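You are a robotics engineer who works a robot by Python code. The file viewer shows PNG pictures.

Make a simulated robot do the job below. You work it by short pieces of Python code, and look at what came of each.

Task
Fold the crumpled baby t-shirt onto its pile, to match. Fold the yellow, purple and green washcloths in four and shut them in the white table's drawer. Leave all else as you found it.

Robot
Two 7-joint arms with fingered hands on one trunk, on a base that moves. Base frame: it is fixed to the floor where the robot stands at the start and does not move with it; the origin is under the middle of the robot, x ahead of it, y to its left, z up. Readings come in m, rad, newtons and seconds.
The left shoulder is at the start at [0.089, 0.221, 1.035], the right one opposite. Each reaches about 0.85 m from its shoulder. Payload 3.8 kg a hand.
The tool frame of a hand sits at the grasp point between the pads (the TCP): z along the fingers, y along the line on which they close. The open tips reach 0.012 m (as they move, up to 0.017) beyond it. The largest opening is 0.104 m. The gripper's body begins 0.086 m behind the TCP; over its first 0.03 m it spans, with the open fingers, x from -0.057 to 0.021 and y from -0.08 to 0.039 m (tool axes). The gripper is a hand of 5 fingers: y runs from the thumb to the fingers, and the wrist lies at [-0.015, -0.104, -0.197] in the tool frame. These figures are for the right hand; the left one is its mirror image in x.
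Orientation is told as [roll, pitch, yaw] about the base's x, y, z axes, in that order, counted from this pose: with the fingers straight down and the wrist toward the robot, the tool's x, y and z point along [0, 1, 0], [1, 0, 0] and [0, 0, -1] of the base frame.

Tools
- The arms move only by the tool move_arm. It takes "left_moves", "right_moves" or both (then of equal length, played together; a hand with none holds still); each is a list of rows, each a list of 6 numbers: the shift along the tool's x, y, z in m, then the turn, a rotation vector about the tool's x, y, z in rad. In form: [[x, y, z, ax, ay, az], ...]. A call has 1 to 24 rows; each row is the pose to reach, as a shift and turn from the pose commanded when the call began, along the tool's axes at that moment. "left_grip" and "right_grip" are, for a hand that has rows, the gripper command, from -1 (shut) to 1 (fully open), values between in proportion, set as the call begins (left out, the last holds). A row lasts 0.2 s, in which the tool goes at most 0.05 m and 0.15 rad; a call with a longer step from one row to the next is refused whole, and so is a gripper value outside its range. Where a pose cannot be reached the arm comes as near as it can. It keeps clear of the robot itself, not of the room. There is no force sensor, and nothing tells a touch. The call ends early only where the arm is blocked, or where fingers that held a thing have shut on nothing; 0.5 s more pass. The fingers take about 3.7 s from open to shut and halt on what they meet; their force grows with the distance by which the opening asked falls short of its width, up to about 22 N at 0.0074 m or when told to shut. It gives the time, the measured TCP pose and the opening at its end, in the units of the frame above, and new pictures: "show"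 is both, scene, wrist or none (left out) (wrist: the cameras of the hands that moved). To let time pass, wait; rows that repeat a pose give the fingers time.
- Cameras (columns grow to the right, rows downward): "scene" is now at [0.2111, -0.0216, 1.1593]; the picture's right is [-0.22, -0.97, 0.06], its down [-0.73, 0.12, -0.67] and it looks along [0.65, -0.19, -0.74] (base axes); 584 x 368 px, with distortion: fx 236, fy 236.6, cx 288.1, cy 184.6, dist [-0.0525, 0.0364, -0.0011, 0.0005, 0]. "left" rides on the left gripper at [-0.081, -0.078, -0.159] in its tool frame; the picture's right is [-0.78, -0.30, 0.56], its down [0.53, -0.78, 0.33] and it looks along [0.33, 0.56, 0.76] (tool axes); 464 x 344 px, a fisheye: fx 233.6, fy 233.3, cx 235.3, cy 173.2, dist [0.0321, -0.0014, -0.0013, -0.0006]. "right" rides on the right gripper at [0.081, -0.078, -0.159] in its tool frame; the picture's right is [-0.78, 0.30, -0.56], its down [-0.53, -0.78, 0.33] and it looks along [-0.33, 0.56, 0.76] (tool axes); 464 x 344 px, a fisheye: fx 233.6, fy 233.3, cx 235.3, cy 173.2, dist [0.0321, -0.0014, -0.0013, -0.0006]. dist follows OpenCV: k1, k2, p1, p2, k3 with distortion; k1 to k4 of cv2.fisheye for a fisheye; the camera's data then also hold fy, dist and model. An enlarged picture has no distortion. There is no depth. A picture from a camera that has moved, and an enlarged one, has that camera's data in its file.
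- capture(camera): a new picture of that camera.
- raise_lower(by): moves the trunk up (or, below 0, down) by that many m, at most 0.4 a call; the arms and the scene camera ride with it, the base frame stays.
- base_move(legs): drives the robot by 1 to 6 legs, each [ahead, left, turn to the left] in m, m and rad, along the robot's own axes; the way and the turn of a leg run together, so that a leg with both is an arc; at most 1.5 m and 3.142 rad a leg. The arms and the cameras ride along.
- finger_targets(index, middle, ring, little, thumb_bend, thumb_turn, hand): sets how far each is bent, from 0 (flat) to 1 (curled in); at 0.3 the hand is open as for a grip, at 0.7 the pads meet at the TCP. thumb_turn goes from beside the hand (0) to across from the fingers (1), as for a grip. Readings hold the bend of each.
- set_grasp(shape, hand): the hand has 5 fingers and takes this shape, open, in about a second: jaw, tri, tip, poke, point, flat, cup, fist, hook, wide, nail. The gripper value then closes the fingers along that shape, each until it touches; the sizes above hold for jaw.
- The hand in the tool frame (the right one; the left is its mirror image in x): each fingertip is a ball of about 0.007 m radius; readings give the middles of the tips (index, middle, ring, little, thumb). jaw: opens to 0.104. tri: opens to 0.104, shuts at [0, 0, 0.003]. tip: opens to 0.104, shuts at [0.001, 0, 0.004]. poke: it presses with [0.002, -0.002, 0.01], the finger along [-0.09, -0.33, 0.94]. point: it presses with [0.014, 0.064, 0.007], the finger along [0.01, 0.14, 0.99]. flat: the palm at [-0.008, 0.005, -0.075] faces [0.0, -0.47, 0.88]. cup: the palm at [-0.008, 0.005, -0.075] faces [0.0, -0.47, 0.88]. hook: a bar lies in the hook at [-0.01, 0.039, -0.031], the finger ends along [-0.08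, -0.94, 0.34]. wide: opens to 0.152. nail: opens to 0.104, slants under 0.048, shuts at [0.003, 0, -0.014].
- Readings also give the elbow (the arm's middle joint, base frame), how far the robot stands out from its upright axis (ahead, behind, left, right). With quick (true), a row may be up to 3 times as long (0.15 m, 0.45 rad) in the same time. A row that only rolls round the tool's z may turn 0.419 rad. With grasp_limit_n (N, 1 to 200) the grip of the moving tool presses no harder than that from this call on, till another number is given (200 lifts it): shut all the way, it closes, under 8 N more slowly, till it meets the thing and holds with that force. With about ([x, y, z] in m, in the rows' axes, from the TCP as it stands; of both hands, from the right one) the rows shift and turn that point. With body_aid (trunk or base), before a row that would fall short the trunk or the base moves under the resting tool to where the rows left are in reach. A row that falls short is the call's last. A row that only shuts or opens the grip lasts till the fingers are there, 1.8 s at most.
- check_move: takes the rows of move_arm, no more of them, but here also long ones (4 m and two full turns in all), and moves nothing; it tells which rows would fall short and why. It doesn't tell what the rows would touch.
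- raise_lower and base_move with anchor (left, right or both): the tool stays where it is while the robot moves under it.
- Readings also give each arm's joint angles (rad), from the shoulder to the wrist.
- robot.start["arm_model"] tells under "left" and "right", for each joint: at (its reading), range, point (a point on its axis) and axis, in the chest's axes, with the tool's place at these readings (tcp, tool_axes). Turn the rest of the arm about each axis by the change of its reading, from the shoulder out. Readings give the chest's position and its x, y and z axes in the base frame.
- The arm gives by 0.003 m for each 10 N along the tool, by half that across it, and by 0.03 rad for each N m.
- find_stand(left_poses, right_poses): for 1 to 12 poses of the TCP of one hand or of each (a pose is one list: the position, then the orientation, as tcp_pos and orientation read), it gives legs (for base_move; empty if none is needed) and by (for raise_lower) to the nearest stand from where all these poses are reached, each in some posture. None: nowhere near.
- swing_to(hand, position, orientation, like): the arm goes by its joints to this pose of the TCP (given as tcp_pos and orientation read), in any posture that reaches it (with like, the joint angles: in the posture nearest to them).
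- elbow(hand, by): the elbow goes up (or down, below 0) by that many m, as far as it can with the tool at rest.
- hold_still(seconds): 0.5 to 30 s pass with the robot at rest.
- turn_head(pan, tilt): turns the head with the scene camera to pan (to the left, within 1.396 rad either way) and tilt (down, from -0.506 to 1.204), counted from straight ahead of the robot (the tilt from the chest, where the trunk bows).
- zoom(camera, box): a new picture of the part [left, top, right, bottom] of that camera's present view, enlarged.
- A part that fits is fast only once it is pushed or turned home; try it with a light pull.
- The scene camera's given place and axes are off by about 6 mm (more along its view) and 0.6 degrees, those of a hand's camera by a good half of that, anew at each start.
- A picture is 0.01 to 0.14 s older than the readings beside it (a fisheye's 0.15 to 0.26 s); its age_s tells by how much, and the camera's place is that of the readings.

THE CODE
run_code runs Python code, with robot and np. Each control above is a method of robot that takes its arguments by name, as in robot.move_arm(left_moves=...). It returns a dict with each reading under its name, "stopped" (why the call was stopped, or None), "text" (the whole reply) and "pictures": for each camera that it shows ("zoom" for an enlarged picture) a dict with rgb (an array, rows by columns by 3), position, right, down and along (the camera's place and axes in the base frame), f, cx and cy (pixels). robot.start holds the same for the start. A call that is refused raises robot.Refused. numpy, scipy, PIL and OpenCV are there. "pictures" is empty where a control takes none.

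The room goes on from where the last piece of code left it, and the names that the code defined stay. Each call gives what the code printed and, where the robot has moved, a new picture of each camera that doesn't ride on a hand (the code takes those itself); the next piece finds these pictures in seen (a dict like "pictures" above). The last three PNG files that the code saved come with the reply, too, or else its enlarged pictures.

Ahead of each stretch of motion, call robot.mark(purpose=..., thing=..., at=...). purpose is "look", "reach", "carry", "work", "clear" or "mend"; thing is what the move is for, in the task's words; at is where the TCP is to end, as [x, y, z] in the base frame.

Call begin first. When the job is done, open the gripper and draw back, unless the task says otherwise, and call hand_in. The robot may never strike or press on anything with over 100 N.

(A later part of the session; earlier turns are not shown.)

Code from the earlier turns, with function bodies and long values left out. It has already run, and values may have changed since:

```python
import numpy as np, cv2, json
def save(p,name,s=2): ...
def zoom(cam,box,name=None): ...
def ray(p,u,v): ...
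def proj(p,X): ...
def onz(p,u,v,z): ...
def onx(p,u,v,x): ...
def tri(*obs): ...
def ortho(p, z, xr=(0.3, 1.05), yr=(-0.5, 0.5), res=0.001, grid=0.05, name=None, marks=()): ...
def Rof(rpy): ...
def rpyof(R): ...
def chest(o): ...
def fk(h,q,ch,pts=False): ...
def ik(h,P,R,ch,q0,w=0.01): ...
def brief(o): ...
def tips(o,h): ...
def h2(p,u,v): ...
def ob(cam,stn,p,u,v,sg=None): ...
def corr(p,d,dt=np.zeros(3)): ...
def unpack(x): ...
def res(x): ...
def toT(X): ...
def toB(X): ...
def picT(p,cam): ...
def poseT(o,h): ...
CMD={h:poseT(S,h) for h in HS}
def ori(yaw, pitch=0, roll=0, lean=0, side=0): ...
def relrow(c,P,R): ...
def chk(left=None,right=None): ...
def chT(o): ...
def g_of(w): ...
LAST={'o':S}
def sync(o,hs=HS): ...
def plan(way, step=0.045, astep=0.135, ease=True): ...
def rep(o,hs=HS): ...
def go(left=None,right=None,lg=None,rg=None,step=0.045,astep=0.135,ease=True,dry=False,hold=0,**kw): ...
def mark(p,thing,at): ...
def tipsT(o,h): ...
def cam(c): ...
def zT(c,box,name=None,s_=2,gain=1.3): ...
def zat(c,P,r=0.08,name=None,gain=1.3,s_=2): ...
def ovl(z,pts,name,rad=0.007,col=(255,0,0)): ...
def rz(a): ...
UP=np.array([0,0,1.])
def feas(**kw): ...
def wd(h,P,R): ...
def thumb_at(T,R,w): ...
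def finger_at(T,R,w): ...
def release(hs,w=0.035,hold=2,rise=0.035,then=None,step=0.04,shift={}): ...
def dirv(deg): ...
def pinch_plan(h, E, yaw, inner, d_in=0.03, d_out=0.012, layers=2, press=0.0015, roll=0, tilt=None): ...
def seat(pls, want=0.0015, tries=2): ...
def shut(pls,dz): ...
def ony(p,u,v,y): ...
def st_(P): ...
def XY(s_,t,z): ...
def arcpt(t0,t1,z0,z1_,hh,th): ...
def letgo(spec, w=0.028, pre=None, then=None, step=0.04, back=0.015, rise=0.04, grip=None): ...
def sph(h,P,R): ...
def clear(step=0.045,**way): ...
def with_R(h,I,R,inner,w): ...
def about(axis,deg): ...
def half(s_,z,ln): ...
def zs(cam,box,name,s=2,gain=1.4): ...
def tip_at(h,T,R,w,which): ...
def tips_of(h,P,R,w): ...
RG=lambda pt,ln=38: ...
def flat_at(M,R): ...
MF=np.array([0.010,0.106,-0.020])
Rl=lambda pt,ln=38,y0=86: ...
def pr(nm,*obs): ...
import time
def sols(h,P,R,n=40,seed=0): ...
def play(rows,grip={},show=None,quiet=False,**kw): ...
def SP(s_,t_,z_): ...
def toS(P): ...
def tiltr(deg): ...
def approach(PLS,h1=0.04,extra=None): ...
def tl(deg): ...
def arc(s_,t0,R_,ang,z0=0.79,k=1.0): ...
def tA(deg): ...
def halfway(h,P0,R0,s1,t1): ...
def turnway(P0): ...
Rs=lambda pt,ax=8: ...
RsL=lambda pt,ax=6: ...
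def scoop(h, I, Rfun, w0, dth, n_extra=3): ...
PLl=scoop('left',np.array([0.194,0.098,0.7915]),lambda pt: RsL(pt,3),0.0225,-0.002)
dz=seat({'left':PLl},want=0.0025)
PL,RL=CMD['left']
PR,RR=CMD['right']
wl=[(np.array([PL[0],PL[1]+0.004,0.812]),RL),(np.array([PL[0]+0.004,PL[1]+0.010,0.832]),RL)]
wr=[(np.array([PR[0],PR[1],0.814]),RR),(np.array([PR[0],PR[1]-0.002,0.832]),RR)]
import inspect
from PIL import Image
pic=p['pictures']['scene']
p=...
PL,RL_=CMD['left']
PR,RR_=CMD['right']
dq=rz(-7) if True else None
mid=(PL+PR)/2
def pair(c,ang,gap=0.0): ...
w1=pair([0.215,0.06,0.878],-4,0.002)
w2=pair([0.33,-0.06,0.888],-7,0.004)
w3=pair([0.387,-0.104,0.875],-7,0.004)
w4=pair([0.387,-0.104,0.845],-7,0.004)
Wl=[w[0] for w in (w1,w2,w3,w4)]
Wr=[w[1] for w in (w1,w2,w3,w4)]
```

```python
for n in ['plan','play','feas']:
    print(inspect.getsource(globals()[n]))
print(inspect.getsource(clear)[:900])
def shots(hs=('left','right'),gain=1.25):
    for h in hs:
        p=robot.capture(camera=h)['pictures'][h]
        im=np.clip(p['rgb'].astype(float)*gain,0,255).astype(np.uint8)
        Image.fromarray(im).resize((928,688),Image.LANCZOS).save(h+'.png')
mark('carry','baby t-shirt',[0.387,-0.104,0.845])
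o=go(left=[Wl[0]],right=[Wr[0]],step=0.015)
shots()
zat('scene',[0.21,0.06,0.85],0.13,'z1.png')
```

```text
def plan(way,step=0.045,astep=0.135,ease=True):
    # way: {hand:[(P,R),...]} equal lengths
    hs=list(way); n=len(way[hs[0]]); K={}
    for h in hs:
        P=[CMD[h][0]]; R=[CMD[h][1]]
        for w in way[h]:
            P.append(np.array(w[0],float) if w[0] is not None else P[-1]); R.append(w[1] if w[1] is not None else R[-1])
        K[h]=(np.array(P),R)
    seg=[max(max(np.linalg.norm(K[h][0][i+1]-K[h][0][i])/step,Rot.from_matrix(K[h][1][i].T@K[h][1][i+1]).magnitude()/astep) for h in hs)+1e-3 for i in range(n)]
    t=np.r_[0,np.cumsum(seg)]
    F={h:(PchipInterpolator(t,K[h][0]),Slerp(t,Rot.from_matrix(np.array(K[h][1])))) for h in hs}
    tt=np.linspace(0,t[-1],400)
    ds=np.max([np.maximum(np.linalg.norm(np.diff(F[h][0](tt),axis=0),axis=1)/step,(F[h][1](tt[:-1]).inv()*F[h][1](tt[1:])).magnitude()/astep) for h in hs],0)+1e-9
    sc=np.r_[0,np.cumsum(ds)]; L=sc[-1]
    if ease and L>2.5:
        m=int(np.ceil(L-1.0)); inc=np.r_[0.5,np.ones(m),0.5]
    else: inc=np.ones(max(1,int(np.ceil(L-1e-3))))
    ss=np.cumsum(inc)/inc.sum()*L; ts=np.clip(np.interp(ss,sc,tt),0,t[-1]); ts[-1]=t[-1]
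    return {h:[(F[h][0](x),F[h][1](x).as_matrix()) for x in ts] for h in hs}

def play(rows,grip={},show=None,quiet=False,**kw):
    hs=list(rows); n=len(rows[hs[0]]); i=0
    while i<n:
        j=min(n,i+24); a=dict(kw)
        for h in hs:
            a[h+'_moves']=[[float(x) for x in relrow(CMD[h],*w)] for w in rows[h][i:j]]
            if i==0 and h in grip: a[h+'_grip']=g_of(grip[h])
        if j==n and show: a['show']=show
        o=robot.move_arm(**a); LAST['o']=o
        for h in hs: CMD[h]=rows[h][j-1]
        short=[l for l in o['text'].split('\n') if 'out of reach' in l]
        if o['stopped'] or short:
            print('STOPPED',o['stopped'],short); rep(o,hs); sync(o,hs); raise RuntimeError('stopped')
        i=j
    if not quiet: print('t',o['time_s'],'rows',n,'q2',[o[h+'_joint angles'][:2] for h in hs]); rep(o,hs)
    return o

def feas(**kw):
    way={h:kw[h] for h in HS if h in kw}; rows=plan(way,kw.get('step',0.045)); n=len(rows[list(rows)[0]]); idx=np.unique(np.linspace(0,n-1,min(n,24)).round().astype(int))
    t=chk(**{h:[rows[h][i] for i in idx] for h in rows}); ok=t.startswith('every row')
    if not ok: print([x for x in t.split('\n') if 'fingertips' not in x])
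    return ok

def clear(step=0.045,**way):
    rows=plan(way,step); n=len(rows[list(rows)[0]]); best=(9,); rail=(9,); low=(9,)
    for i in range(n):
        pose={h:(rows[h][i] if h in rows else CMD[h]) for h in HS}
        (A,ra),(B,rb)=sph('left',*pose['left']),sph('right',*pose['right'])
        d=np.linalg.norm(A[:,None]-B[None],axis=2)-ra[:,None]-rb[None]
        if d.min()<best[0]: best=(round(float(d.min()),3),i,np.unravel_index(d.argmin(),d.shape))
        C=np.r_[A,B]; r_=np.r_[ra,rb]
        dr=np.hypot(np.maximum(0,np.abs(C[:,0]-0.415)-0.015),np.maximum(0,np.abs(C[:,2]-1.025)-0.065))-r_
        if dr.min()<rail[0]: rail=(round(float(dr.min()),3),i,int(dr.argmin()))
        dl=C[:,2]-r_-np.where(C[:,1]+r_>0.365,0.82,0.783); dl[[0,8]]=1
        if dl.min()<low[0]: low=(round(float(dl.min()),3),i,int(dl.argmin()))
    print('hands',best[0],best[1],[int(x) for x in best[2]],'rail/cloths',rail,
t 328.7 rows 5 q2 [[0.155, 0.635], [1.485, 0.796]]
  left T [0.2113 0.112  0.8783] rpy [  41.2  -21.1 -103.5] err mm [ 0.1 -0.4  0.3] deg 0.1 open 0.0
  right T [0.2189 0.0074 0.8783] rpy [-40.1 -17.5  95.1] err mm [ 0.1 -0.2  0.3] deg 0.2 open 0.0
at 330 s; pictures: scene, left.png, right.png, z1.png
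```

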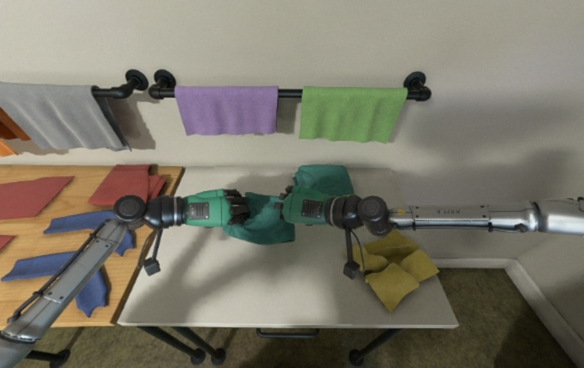

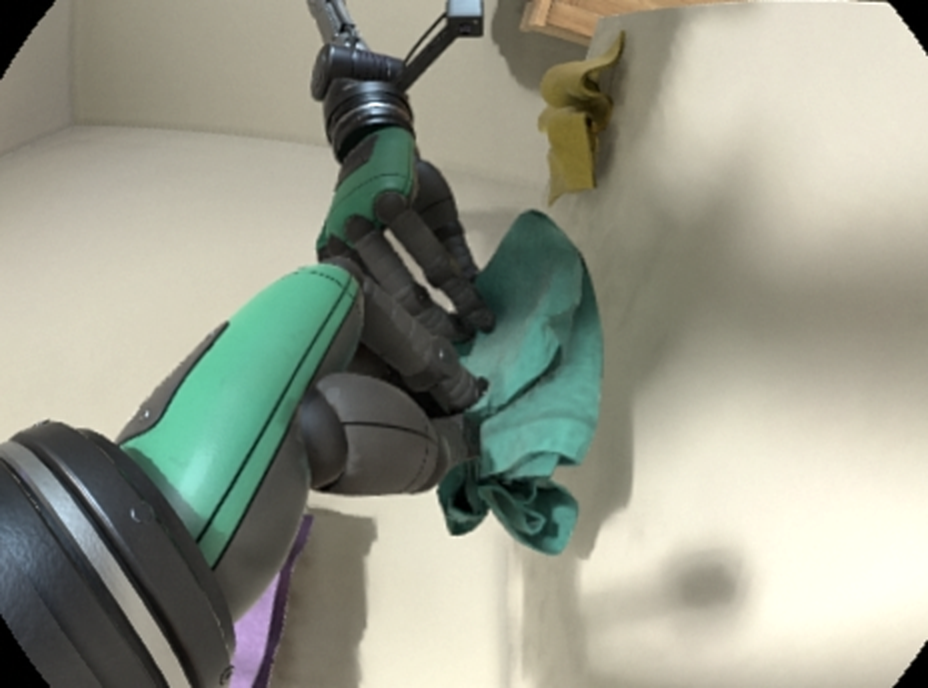

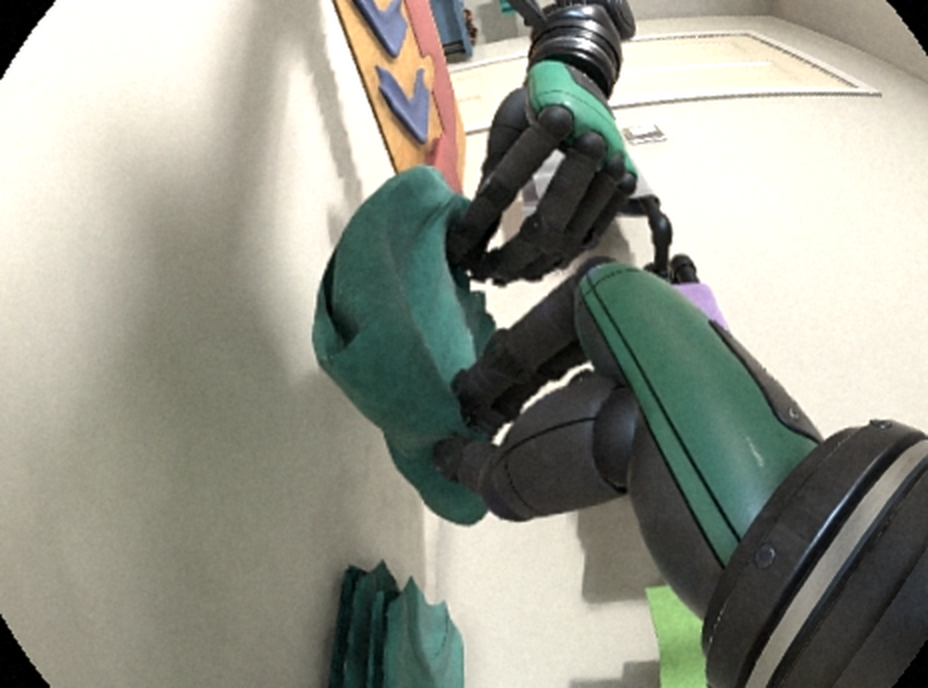

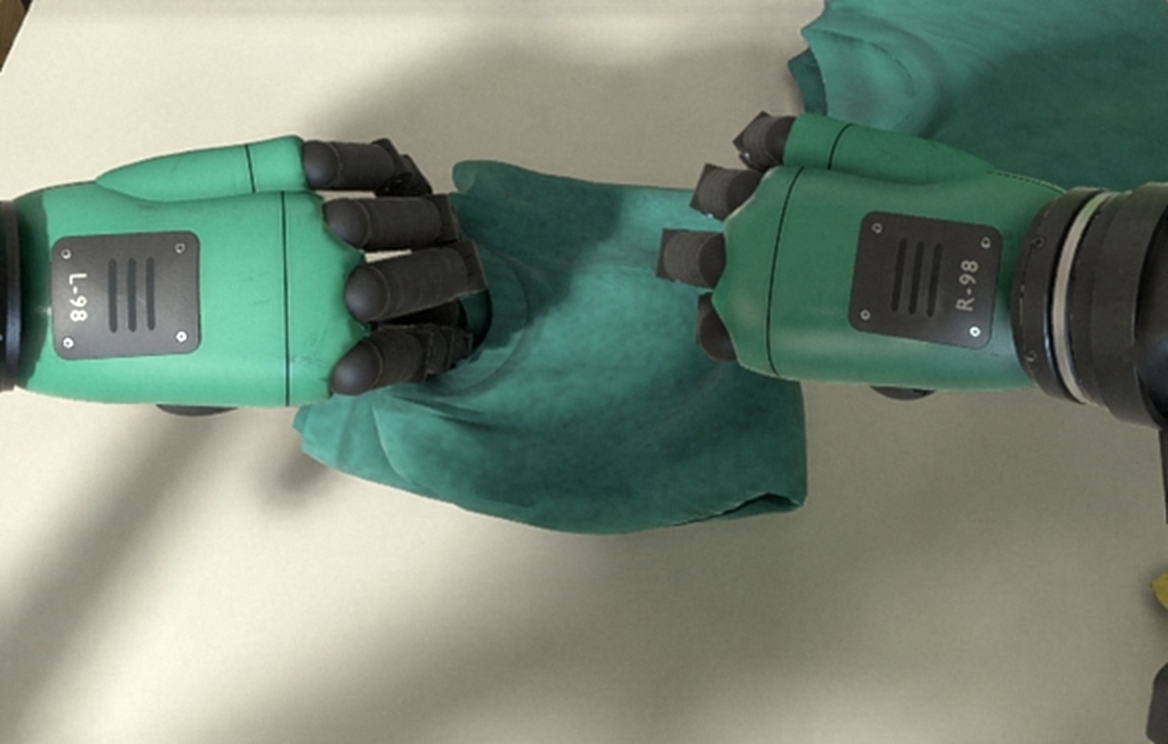

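```python
pl_=cam('left'); pr_=cam('right'); ps_=cam('scene')
for nm,uv,v in [('far loop',(577/2,520/2),0.14),('far loop b',(555/2,555/2),0.14),('near hem corner',(580/2,465/2),0.15),('near mid',(603/2,360/2),0.08),('near fold corner',(535/2,210/2),-0.02)]:
    print(nm,ony(pl_,uv[0],uv[1],v).round(3))
for nm,uv,v in [('near fold corner',(315/2,345/2),-0.015),('far fold corner',(470/2,525/2),-0.015),('near hem corner',(425/2,168/2),0.15)]:
    print(nm,ony(pr_,uv[0],uv[1],v).round(3))
zat('left',[0.23,0.14,0.85],0.07,'z1.png')
zat('right',[0.22,-0.0,0.85],0.09,'z2.png')
```

```text
far loop [0.227 0.14  0.83 ]
far loop b [0.258 0.14  0.828]
near hem corner [0.181 0.15  0.85 ]
near mid [0.187 0.08  0.823]
near fold corner [ 0.158 -0.02   0.854]
near fold corner [ 0.142 -0.015  0.855]
far fold corner [ 0.268 -0.015  0.868]
near hem corner [0.167 0.15  0.863]
at 330 s; pictures: z1.png, z2.png
```

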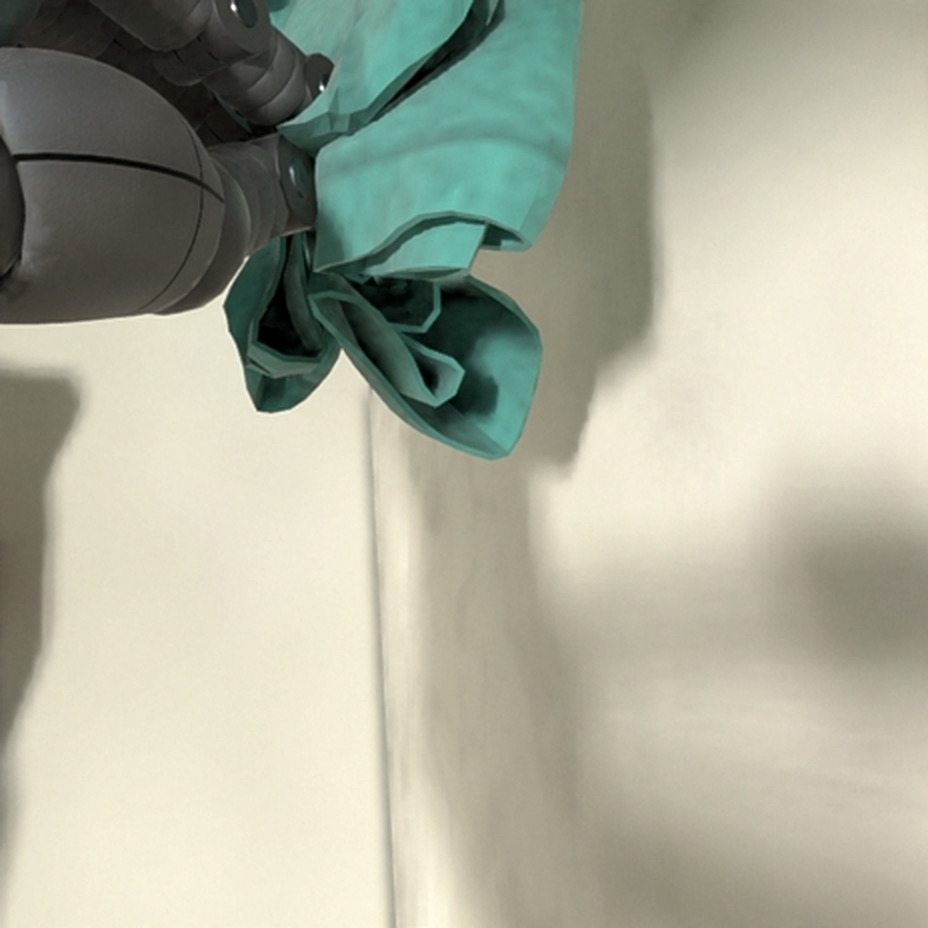

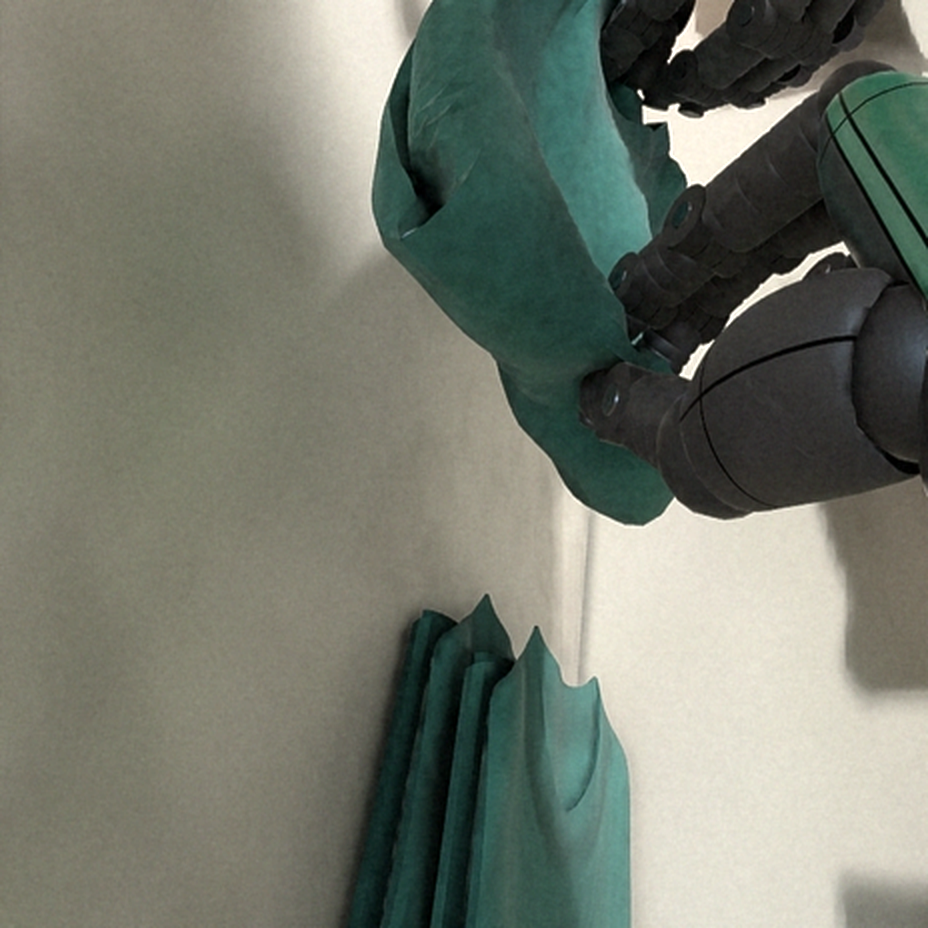

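```python
w2=pair([0.30,-0.03,0.897],-3,0.005)
w3=pair([0.385,-0.102,0.888],-2,0.007)
w4=pair([0.392,-0.104,0.874],-2,0.007)
Wl=[w[0] for w in (w2,w3,w4)]; Wr=[w[1] for w in (w2,w3,w4)]
for a,b in zip(Wl,Wr): print(a[0],b[0],wd('left',*a),wd('right',*b))
ok=feas(left=Wl,right=Wr); clear(left=Wl,right=Wr,step=0.02)
assert ok
o=go(left=Wl,right=Wr,step=0.025)
shots()
zat('scene',[0.39,-0.1,0.85],0.13,'z1.png')
```

```text
[0.2952 0.0238 0.897 ] [ 0.3048 -0.0838  0.897 ] 0.482 0.472
[ 0.3792 -0.0473  0.888 ] [ 0.3908 -0.1567  0.888 ] 0.568 0.565
[ 0.3862 -0.0493  0.874 ] [ 0.3978 -0.1587  0.874 ] 0.58 0.577
hands 0.02 0 [1, 1] rail/cloths (0.001, 12, 9) table (0.088, 13, 7) rows 14
t 333.1 rows 12 q2 [[0.827, 0.08], [1.225, 0.682]]
  left T [ 0.3867 -0.0504  0.8741] rpy [  41.1  -21.2 -101.4] err mm [ 0.6 -1.1  0.1] deg 0.1 open 0.0
  right T [ 0.3973 -0.1597  0.8737] rpy [-40.  -17.2  96.9] err mm [-0.5 -0.9 -0.3] deg 0.1 open 0.0
at 334 s; pictures: scene, left.png, right.png, z1.png
```

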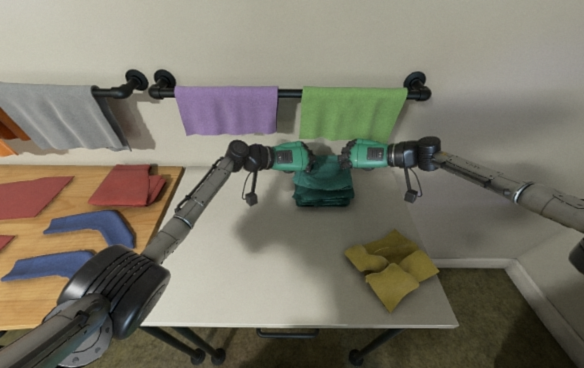

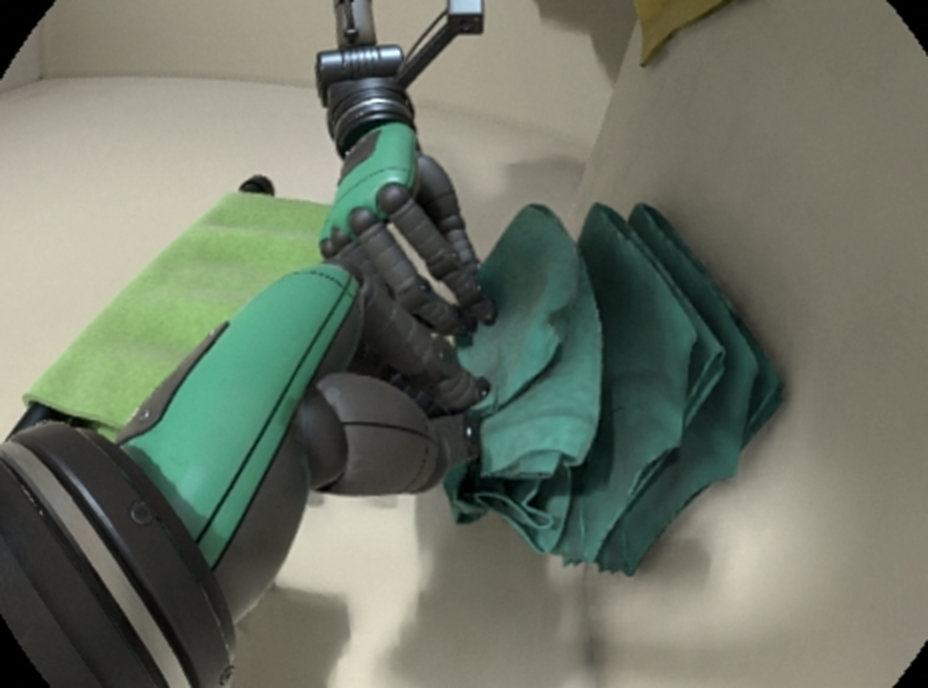

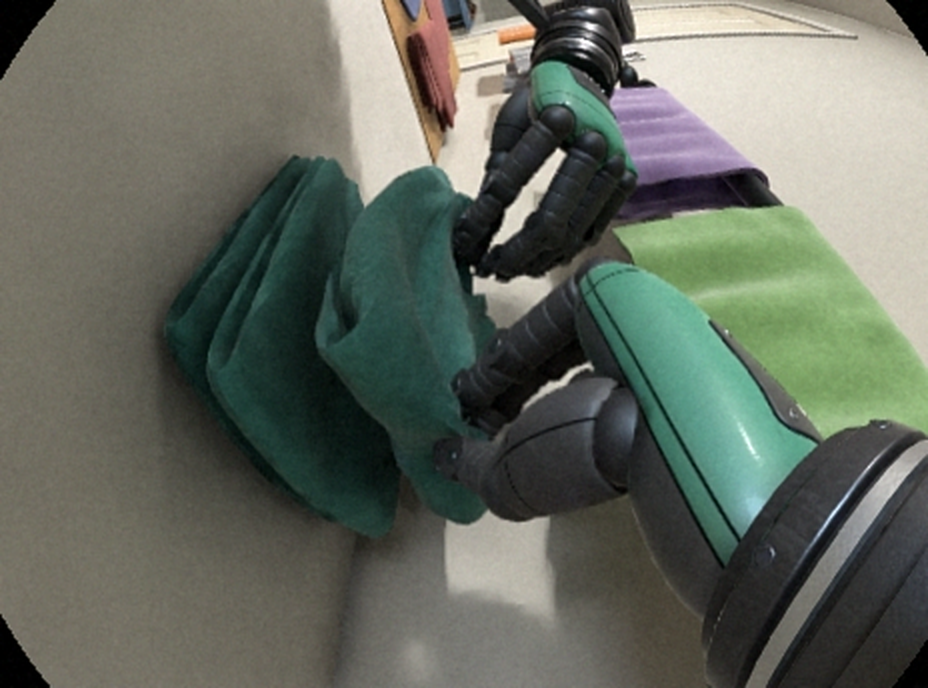

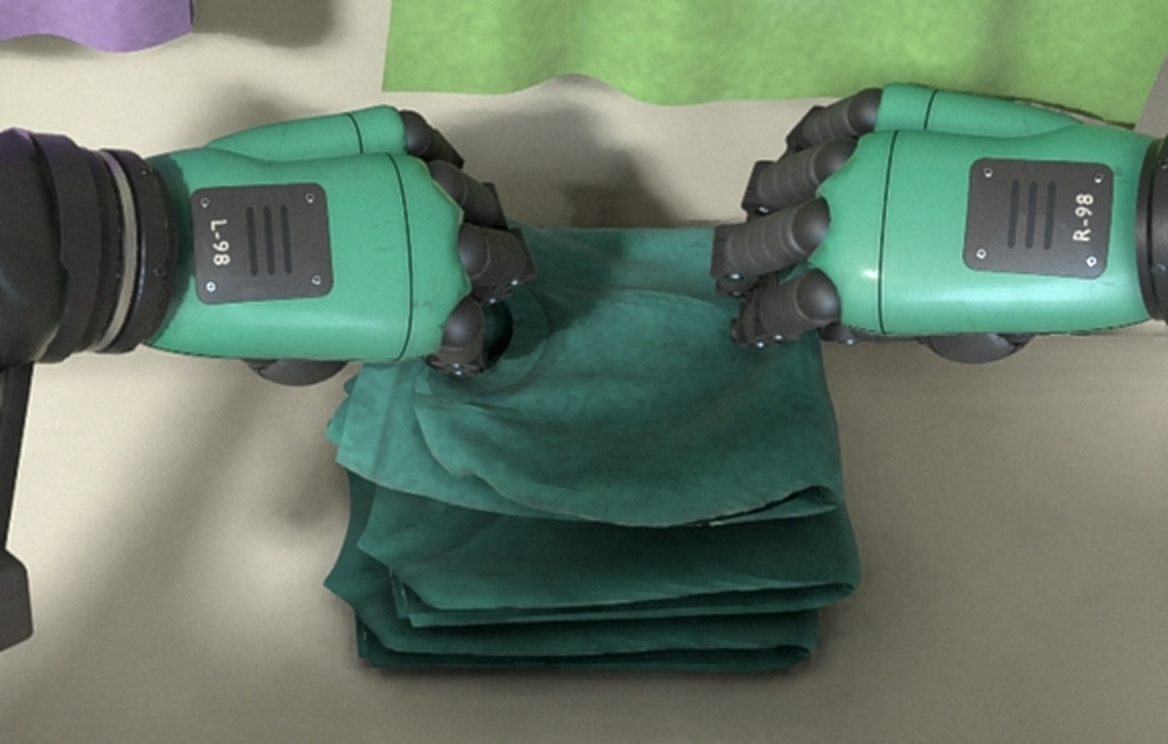

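```python
pl_=cam('left'); pr_=cam('right'); zs_=zat('scene',[0.39,-0.1,0.85],0.13,None)
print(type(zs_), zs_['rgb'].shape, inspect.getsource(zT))
pr('my fold near',(zs_,838/2,505/2),(pr_,320/2,343/2))
pr('pile fold near',(zs_,858/2,585/2),(pr_,210/2,372/2))
pr('my hem near',(zs_,337/2,460/2),(pl_,582/2,463/2))
pr('pile shoulder near',(zs_,420/2,603/2),(pl_,695/2,340/2))
pr('pile collar near',(zs_,360/2,547/2),(pl_,680/2,447/2))
for nm,uv,v in [('my far fold corner',(470/2,522/2),-0.18),('pile far fold',(385/2,535/2),-0.185)]:
    print(nm,ony(pr_,uv[0],uv[1],v).round(3))
```

```text
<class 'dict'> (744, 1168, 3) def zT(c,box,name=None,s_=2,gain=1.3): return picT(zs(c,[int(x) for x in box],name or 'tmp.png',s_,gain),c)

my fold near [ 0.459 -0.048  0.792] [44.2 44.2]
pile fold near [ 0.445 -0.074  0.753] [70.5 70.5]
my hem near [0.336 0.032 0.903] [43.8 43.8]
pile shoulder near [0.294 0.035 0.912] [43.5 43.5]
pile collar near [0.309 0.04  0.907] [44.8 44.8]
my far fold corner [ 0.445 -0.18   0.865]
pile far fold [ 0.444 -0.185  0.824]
at 334 s; pictures: tmp.png
```

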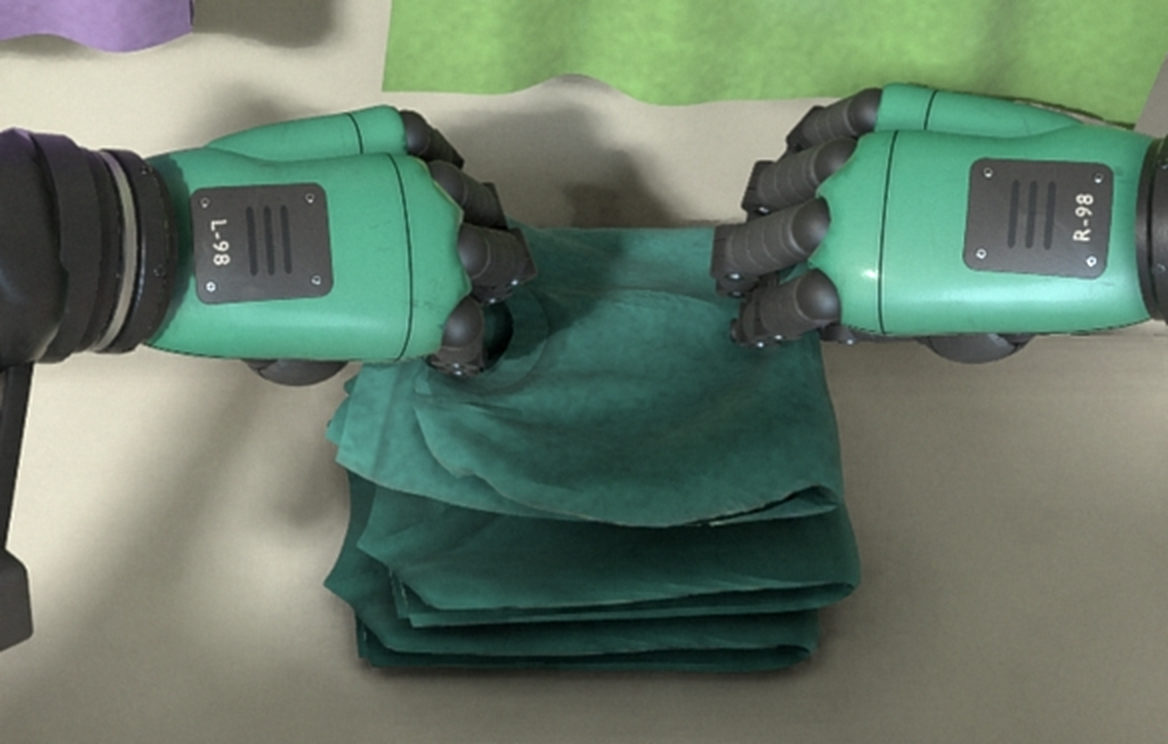

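```python
pr('my fold near',(zs_,838,505),(pr_,320/2,343/2))
pr('pile fold near',(zs_,858,585),(pr_,210/2,372/2))
pr('my hem near',(zs_,337,460),(pl_,582/2,463/2))
pr('pile shoulder near',(zs_,420,603),(pl_,695/2,340/2))
pr('pile collar near',(zs_,360,547),(pl_,680/2,447/2))
pr('low fold near',(zs_,815,655),(pr_,170/2,335/2))
pr('low hem near',(zs_,365,665),(pl_,783/2,395/2))
```

```text
my fold near [ 0.328 -0.178  0.85 ] [1.2 1.2]
pile fold near [ 0.321 -0.19   0.818] [1.2 1.2]
my hem near [ 0.353 -0.013  0.846] [0.1 0.1]
pile shoulder near [ 0.316 -0.041  0.814] [0.3 0.3]
pile collar near [ 0.348 -0.022  0.807] [0.4 0.4]
low fold near [ 0.311 -0.178  0.796] [1.4 1.4]
low hem near [ 0.318 -0.024  0.779] [0.4 0.4]
at 334 s; pictures: none, as the robot has not moved
```

```python
PL,RL_=CMD['left']; PR,RR_=CMD['right']
Wl=[(PL+[-0.004,-0.005,-0.012],RL_),(np.array([0.378,-0.056,0.842]),RL_)]
Wr=[(PR+[-0.002,-0.005,-0.012],RR_),(np.array([0.394,-0.166,0.843]),RR_)]
print(wd('left',*Wl[-1]),wd('right',*Wr[-1]))
assert feas(left=Wl,right=Wr)
o=go(left=Wl,right=Wr,step=0.01)
shots()
zat('scene',[0.39,-0.1,0.85],0.13,'z1.png');
```

```text
0.586 0.586
t 335.2 rows 5 q2 [[0.794, 0.047], [1.164, 0.646]]
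  left T [ 0.3783 -0.0566  0.842 ] rpy [  41.2  -21.2 -101.4] err mm [ 0.3 -0.6  0. ] deg 0.1 open 0.0
  right T [ 0.3939 -0.1667  0.8444] rpy [-40.1 -17.3  96.9] err mm [-0.1 -0.7  1.4] deg 0.1 open 0.0
at 335 s; pictures: scene, left.png, right.png, z1.png
```

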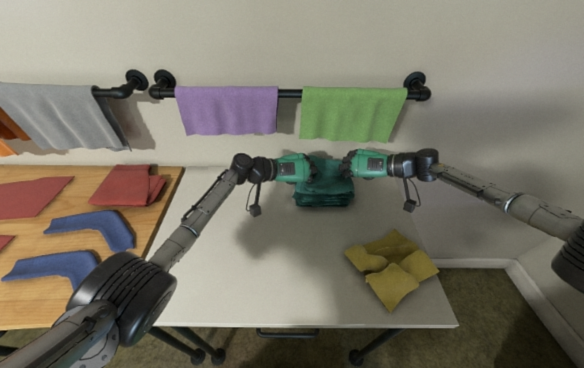

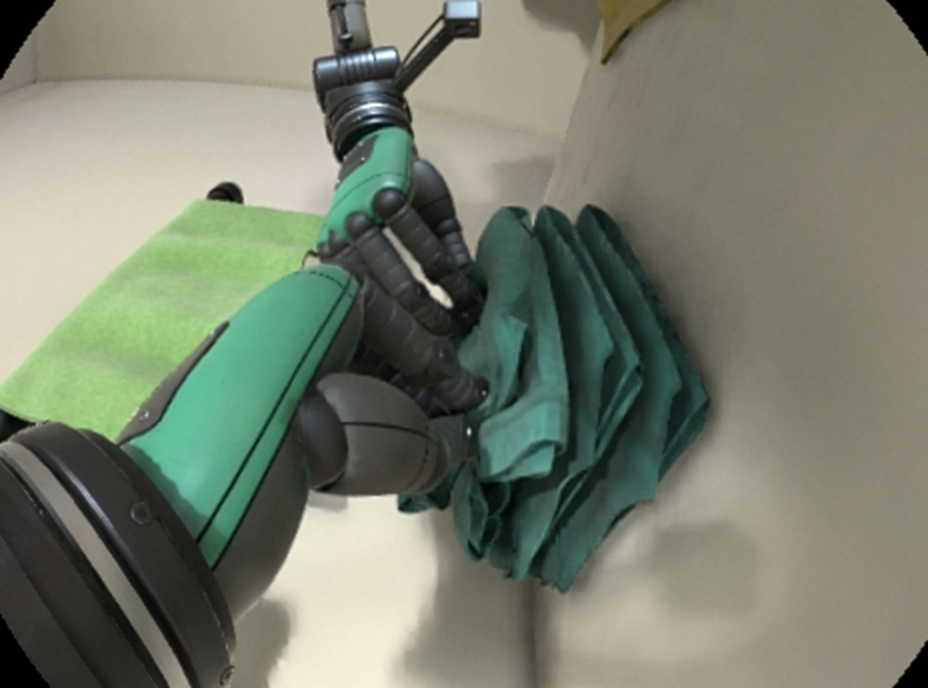

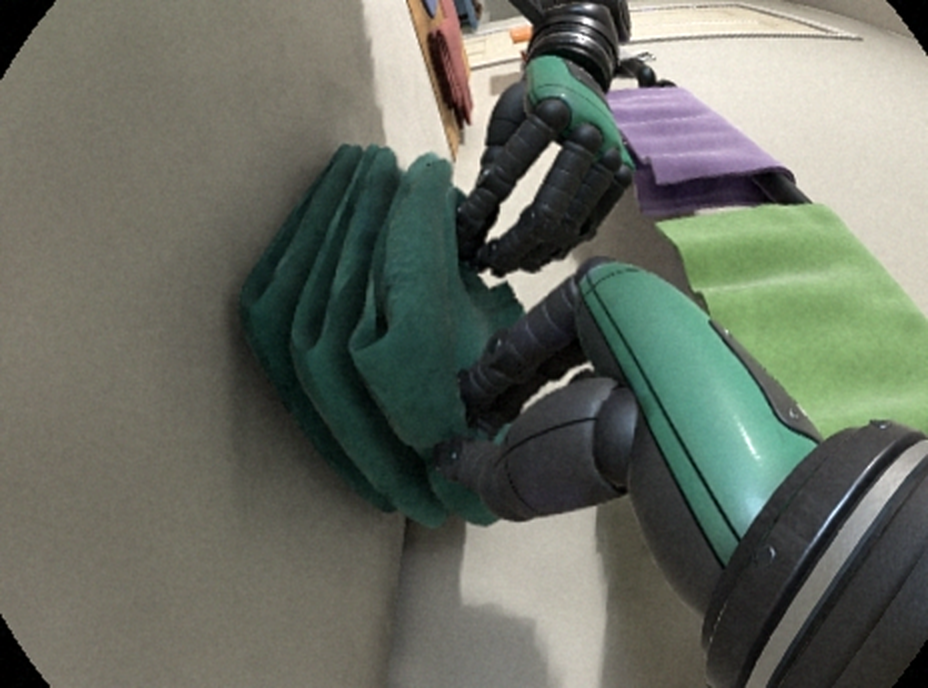

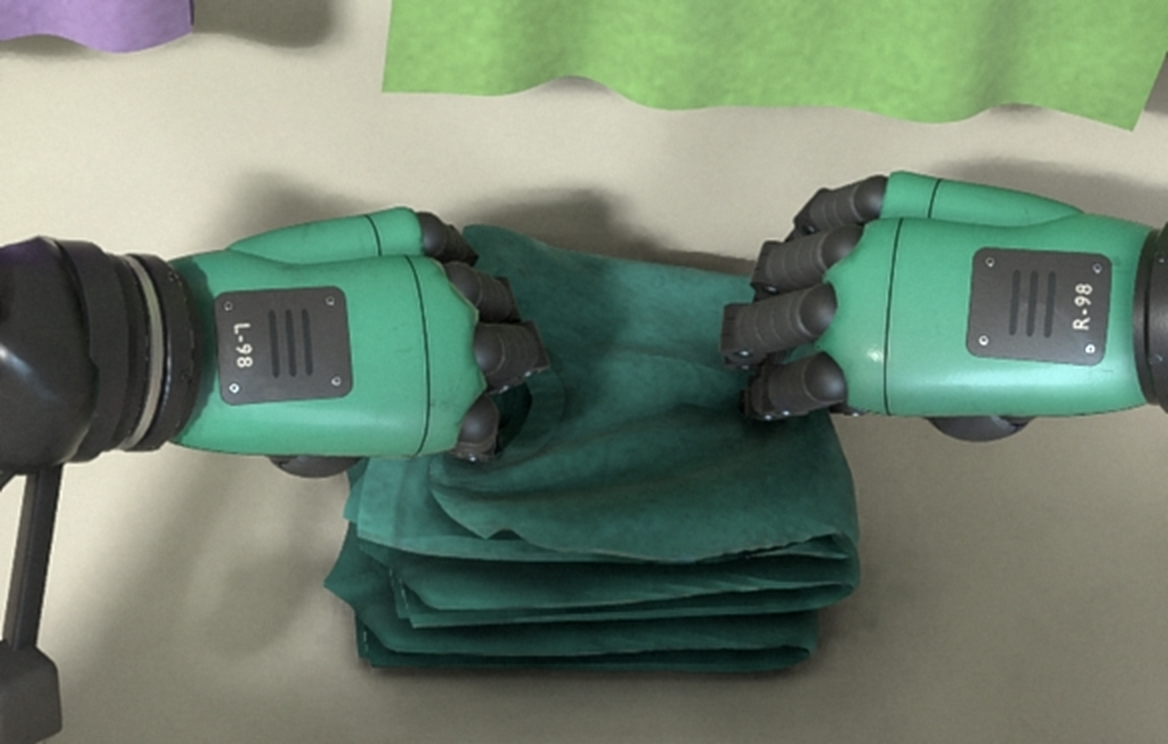

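```python
mark('clear','baby t-shirt',[0.33,0.02,0.89])
P,R=CMD['left']; y=-R[:,1]; w=0.028
rows=[(P+y*min(w,0.0056*i)/2+UP*0.0008*i,R) for i in range(1,6)]
Q=rows[-1][0]
rows+=[(Q+np.array([-0.004,0.004,0.006]),R),(Q+np.array([-0.012,0.012,0.02]),R),(Q+np.array([-0.028,0.03,0.036]),R),(Q+np.array([-0.045,0.055,0.045]),R)]
o=play({'left':rows},{'left':w})
shots()
zat('scene',[0.39,-0.1,0.85],0.13,'z1.png');
```

```text
t 337.5 rows 9 q2 [[0.625, 0.314]]
  left T [0.3351 0.0113 0.8861] rpy [  41.1  -21.2 -101.4] err mm [-0.4 -0.5  0.1] deg 0.1 open 0.0286
at 338 s; pictures: scene, left.png, right.png, z1.png
```

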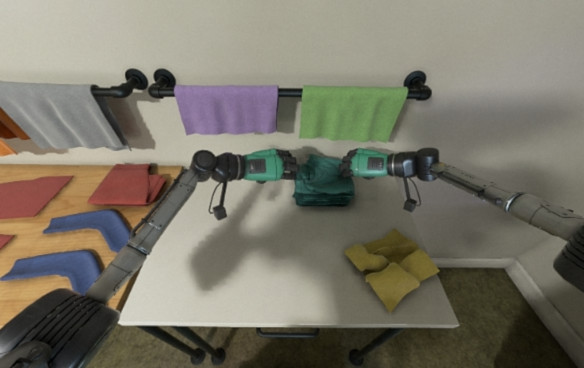

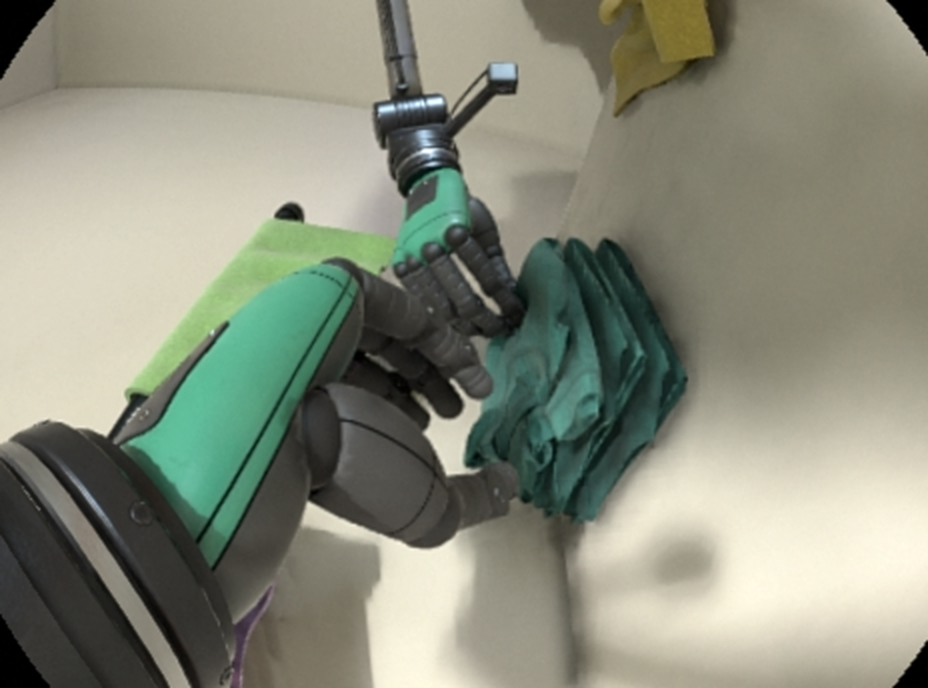

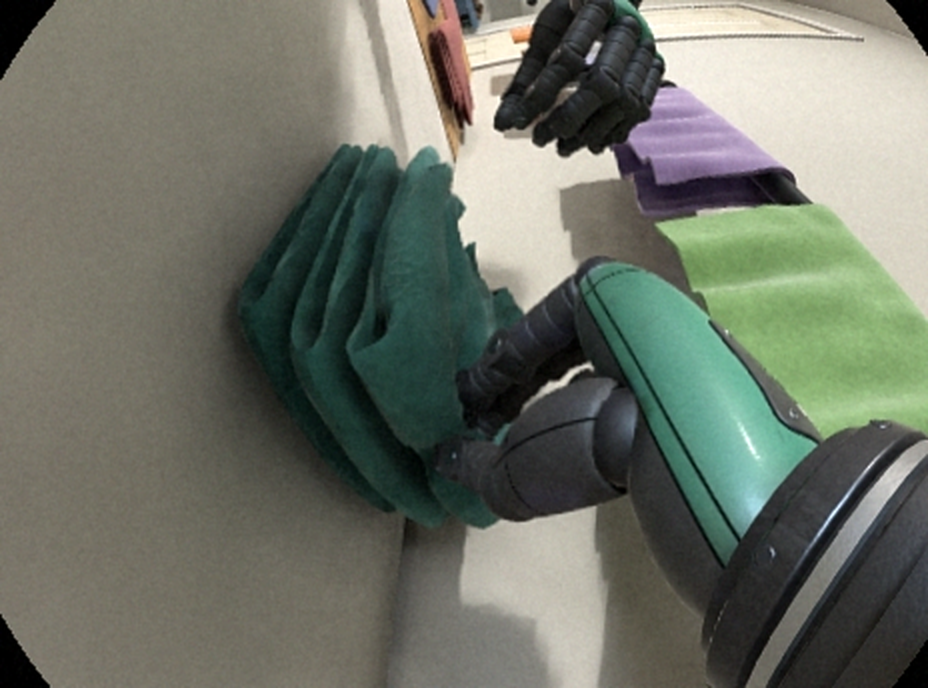

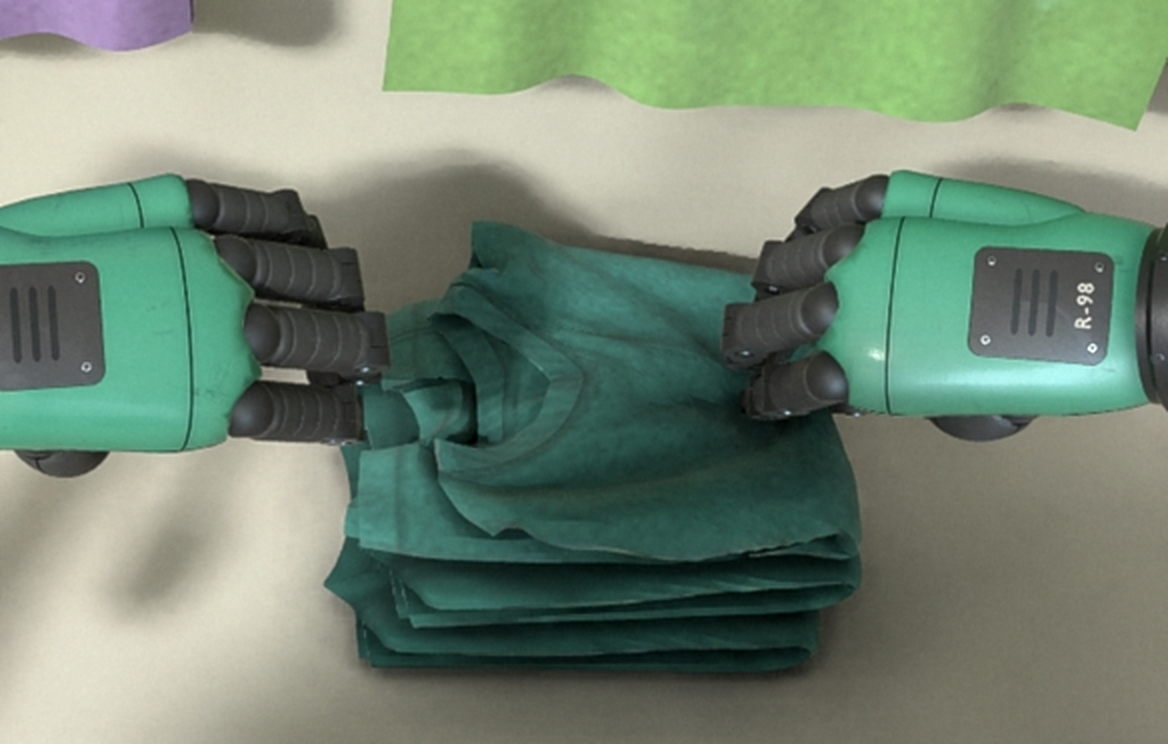

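```python
zl_=zat('left',[0.39,-0.06,0.835],0.075,'z1.png',gain=1.5)
zs_=zat('scene',[0.39,-0.07,0.835],0.065,'z2.png',gain=1.6)
zr_=zat('right',[0.39,-0.1,0.835],0.09,'z3.png',gain=1.7)
```

```text
at 338 s; pictures: z1.png, z2.png, z3.png
```

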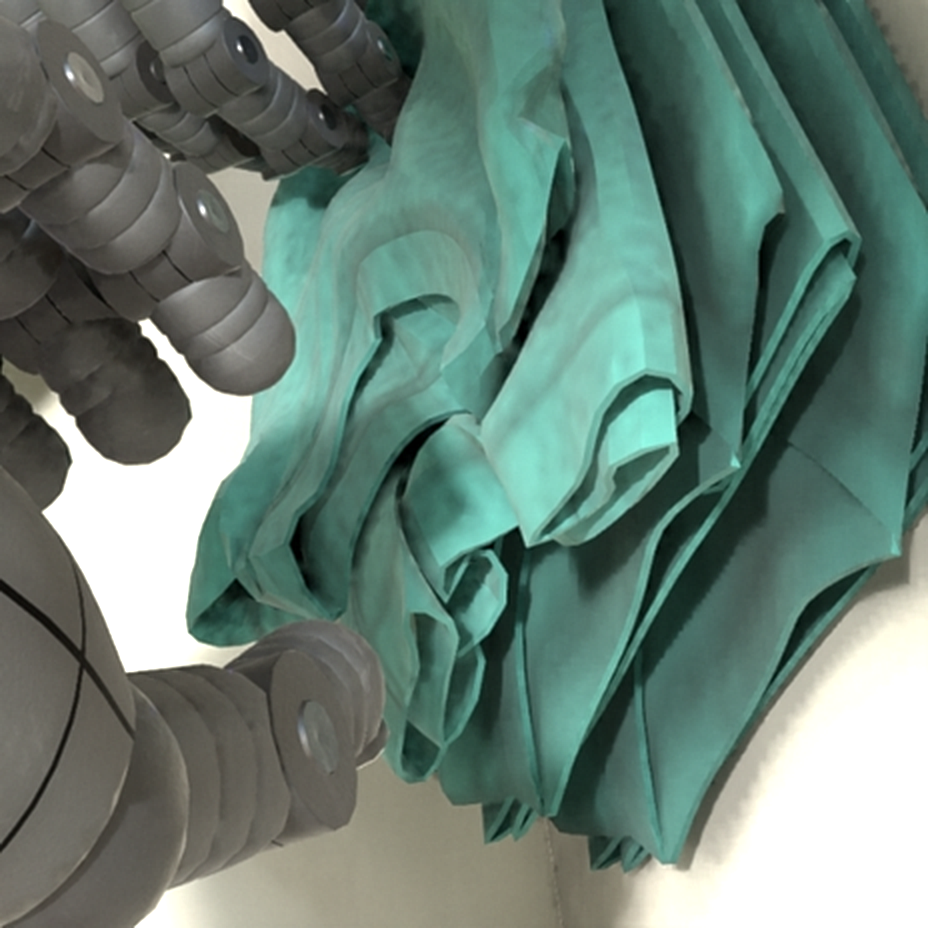

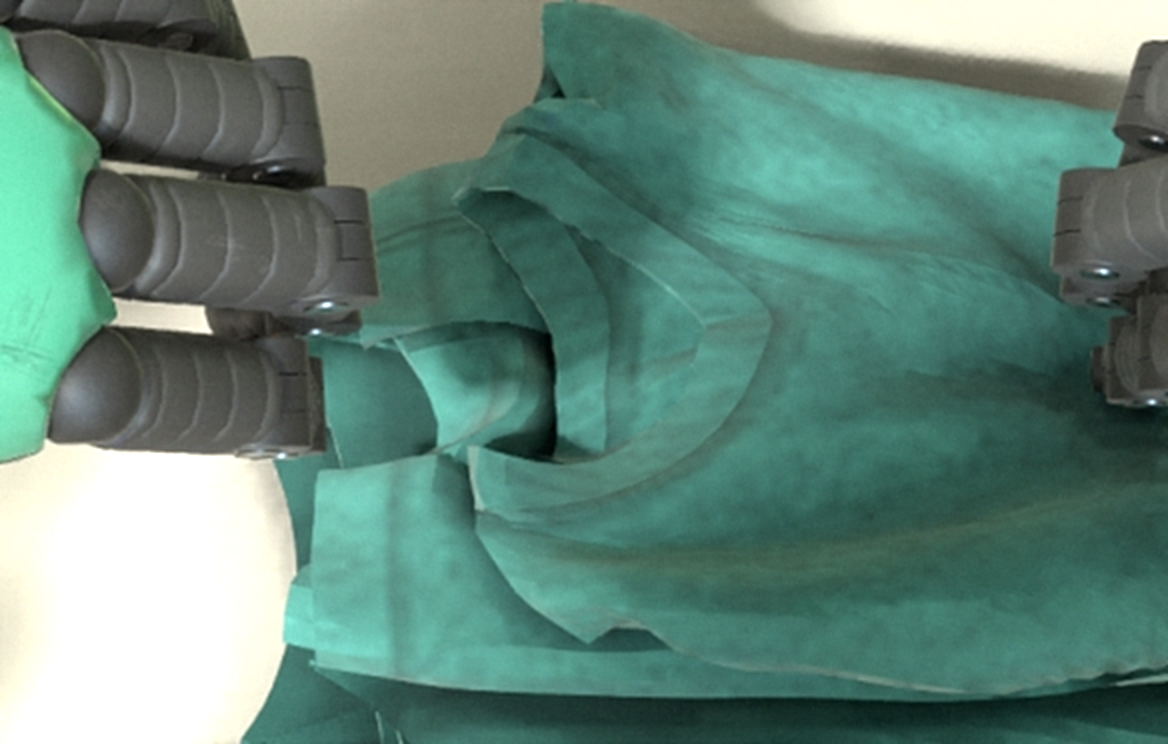

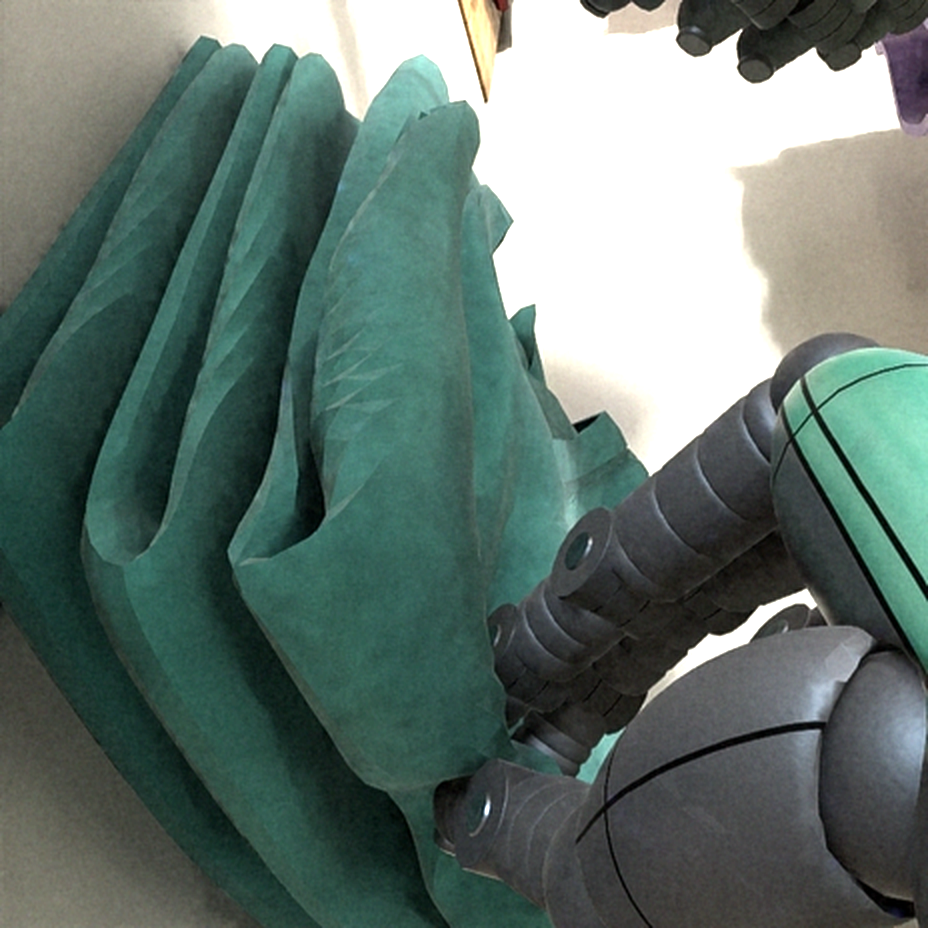

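```python
pr('near hem corner',(zl_,680,378),(zs_,315,660))
pr('near hem flap inner',(zl_,530,543),(zs_,318,472))
pr('far shoulder',(zl_,190,635),(zs_,545,5))
pr('near shoulder',(zl_,560,145),(zs_,590,640))
pr('near collar tip',(zl_,500,352),(zs_,470,447))
pr('far collar tip',(zl_,340,615),(zs_,455,203))
pr('collar front',(zl_,410,232),(zs_,770,320))
pr('pleat',(zl_,440,565),(zs_,395,338))
for v in (-0.02,-0.03): print(ony(zl_,420,780,v).round(3), ony(zl_,545,815,v).round(3), ony(zl_,445,800,v-0.01).round(3))
print(MF)
print(np.array(LAST['o']['left_fingertips']), LAST['o']['left_joint angles'])
```

```text
near hem corner [ 0.332 -0.021  0.825] [0.7 0.7]
near hem flap inner [ 0.37  -0.022  0.832] [0.3 0.3]
far shoulder [ 0.458 -0.064  0.864] [0.3 0.3]
near shoulder [ 0.328 -0.066  0.836] [0.1 0.1]
near collar tip [ 0.362 -0.049  0.84 ] [4.9 4.9]
far collar tip [ 0.426 -0.047  0.844] [0.6 0.6]
collar front [ 0.385 -0.102  0.845] [7.2 7.2]
pleat [ 0.397 -0.036  0.837] [1.7 1.7]
[ 0.431 -0.02   0.83 ] [ 0.435 -0.02   0.805] [ 0.451 -0.03   0.818]
[ 0.446 -0.03   0.824] [ 0.451 -0.03   0.798] [ 0.466 -0.04   0.812]
[ 0.01   0.106 -0.02 ]
[[-0.0054  0.0217  0.0038]
 [ 0.0107  0.0212  0.0041]
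 [ 0.0286  0.0207 -0.0009]
 [ 0.0432  0.0228 -0.012 ]
 [ 0.0002 -0.0226  0.0024]] [0.625, 0.314, -0.489, 1.356, 1.491, -0.923, -1.789]
at 338 s; pictures: none, as the robot has not moved
```

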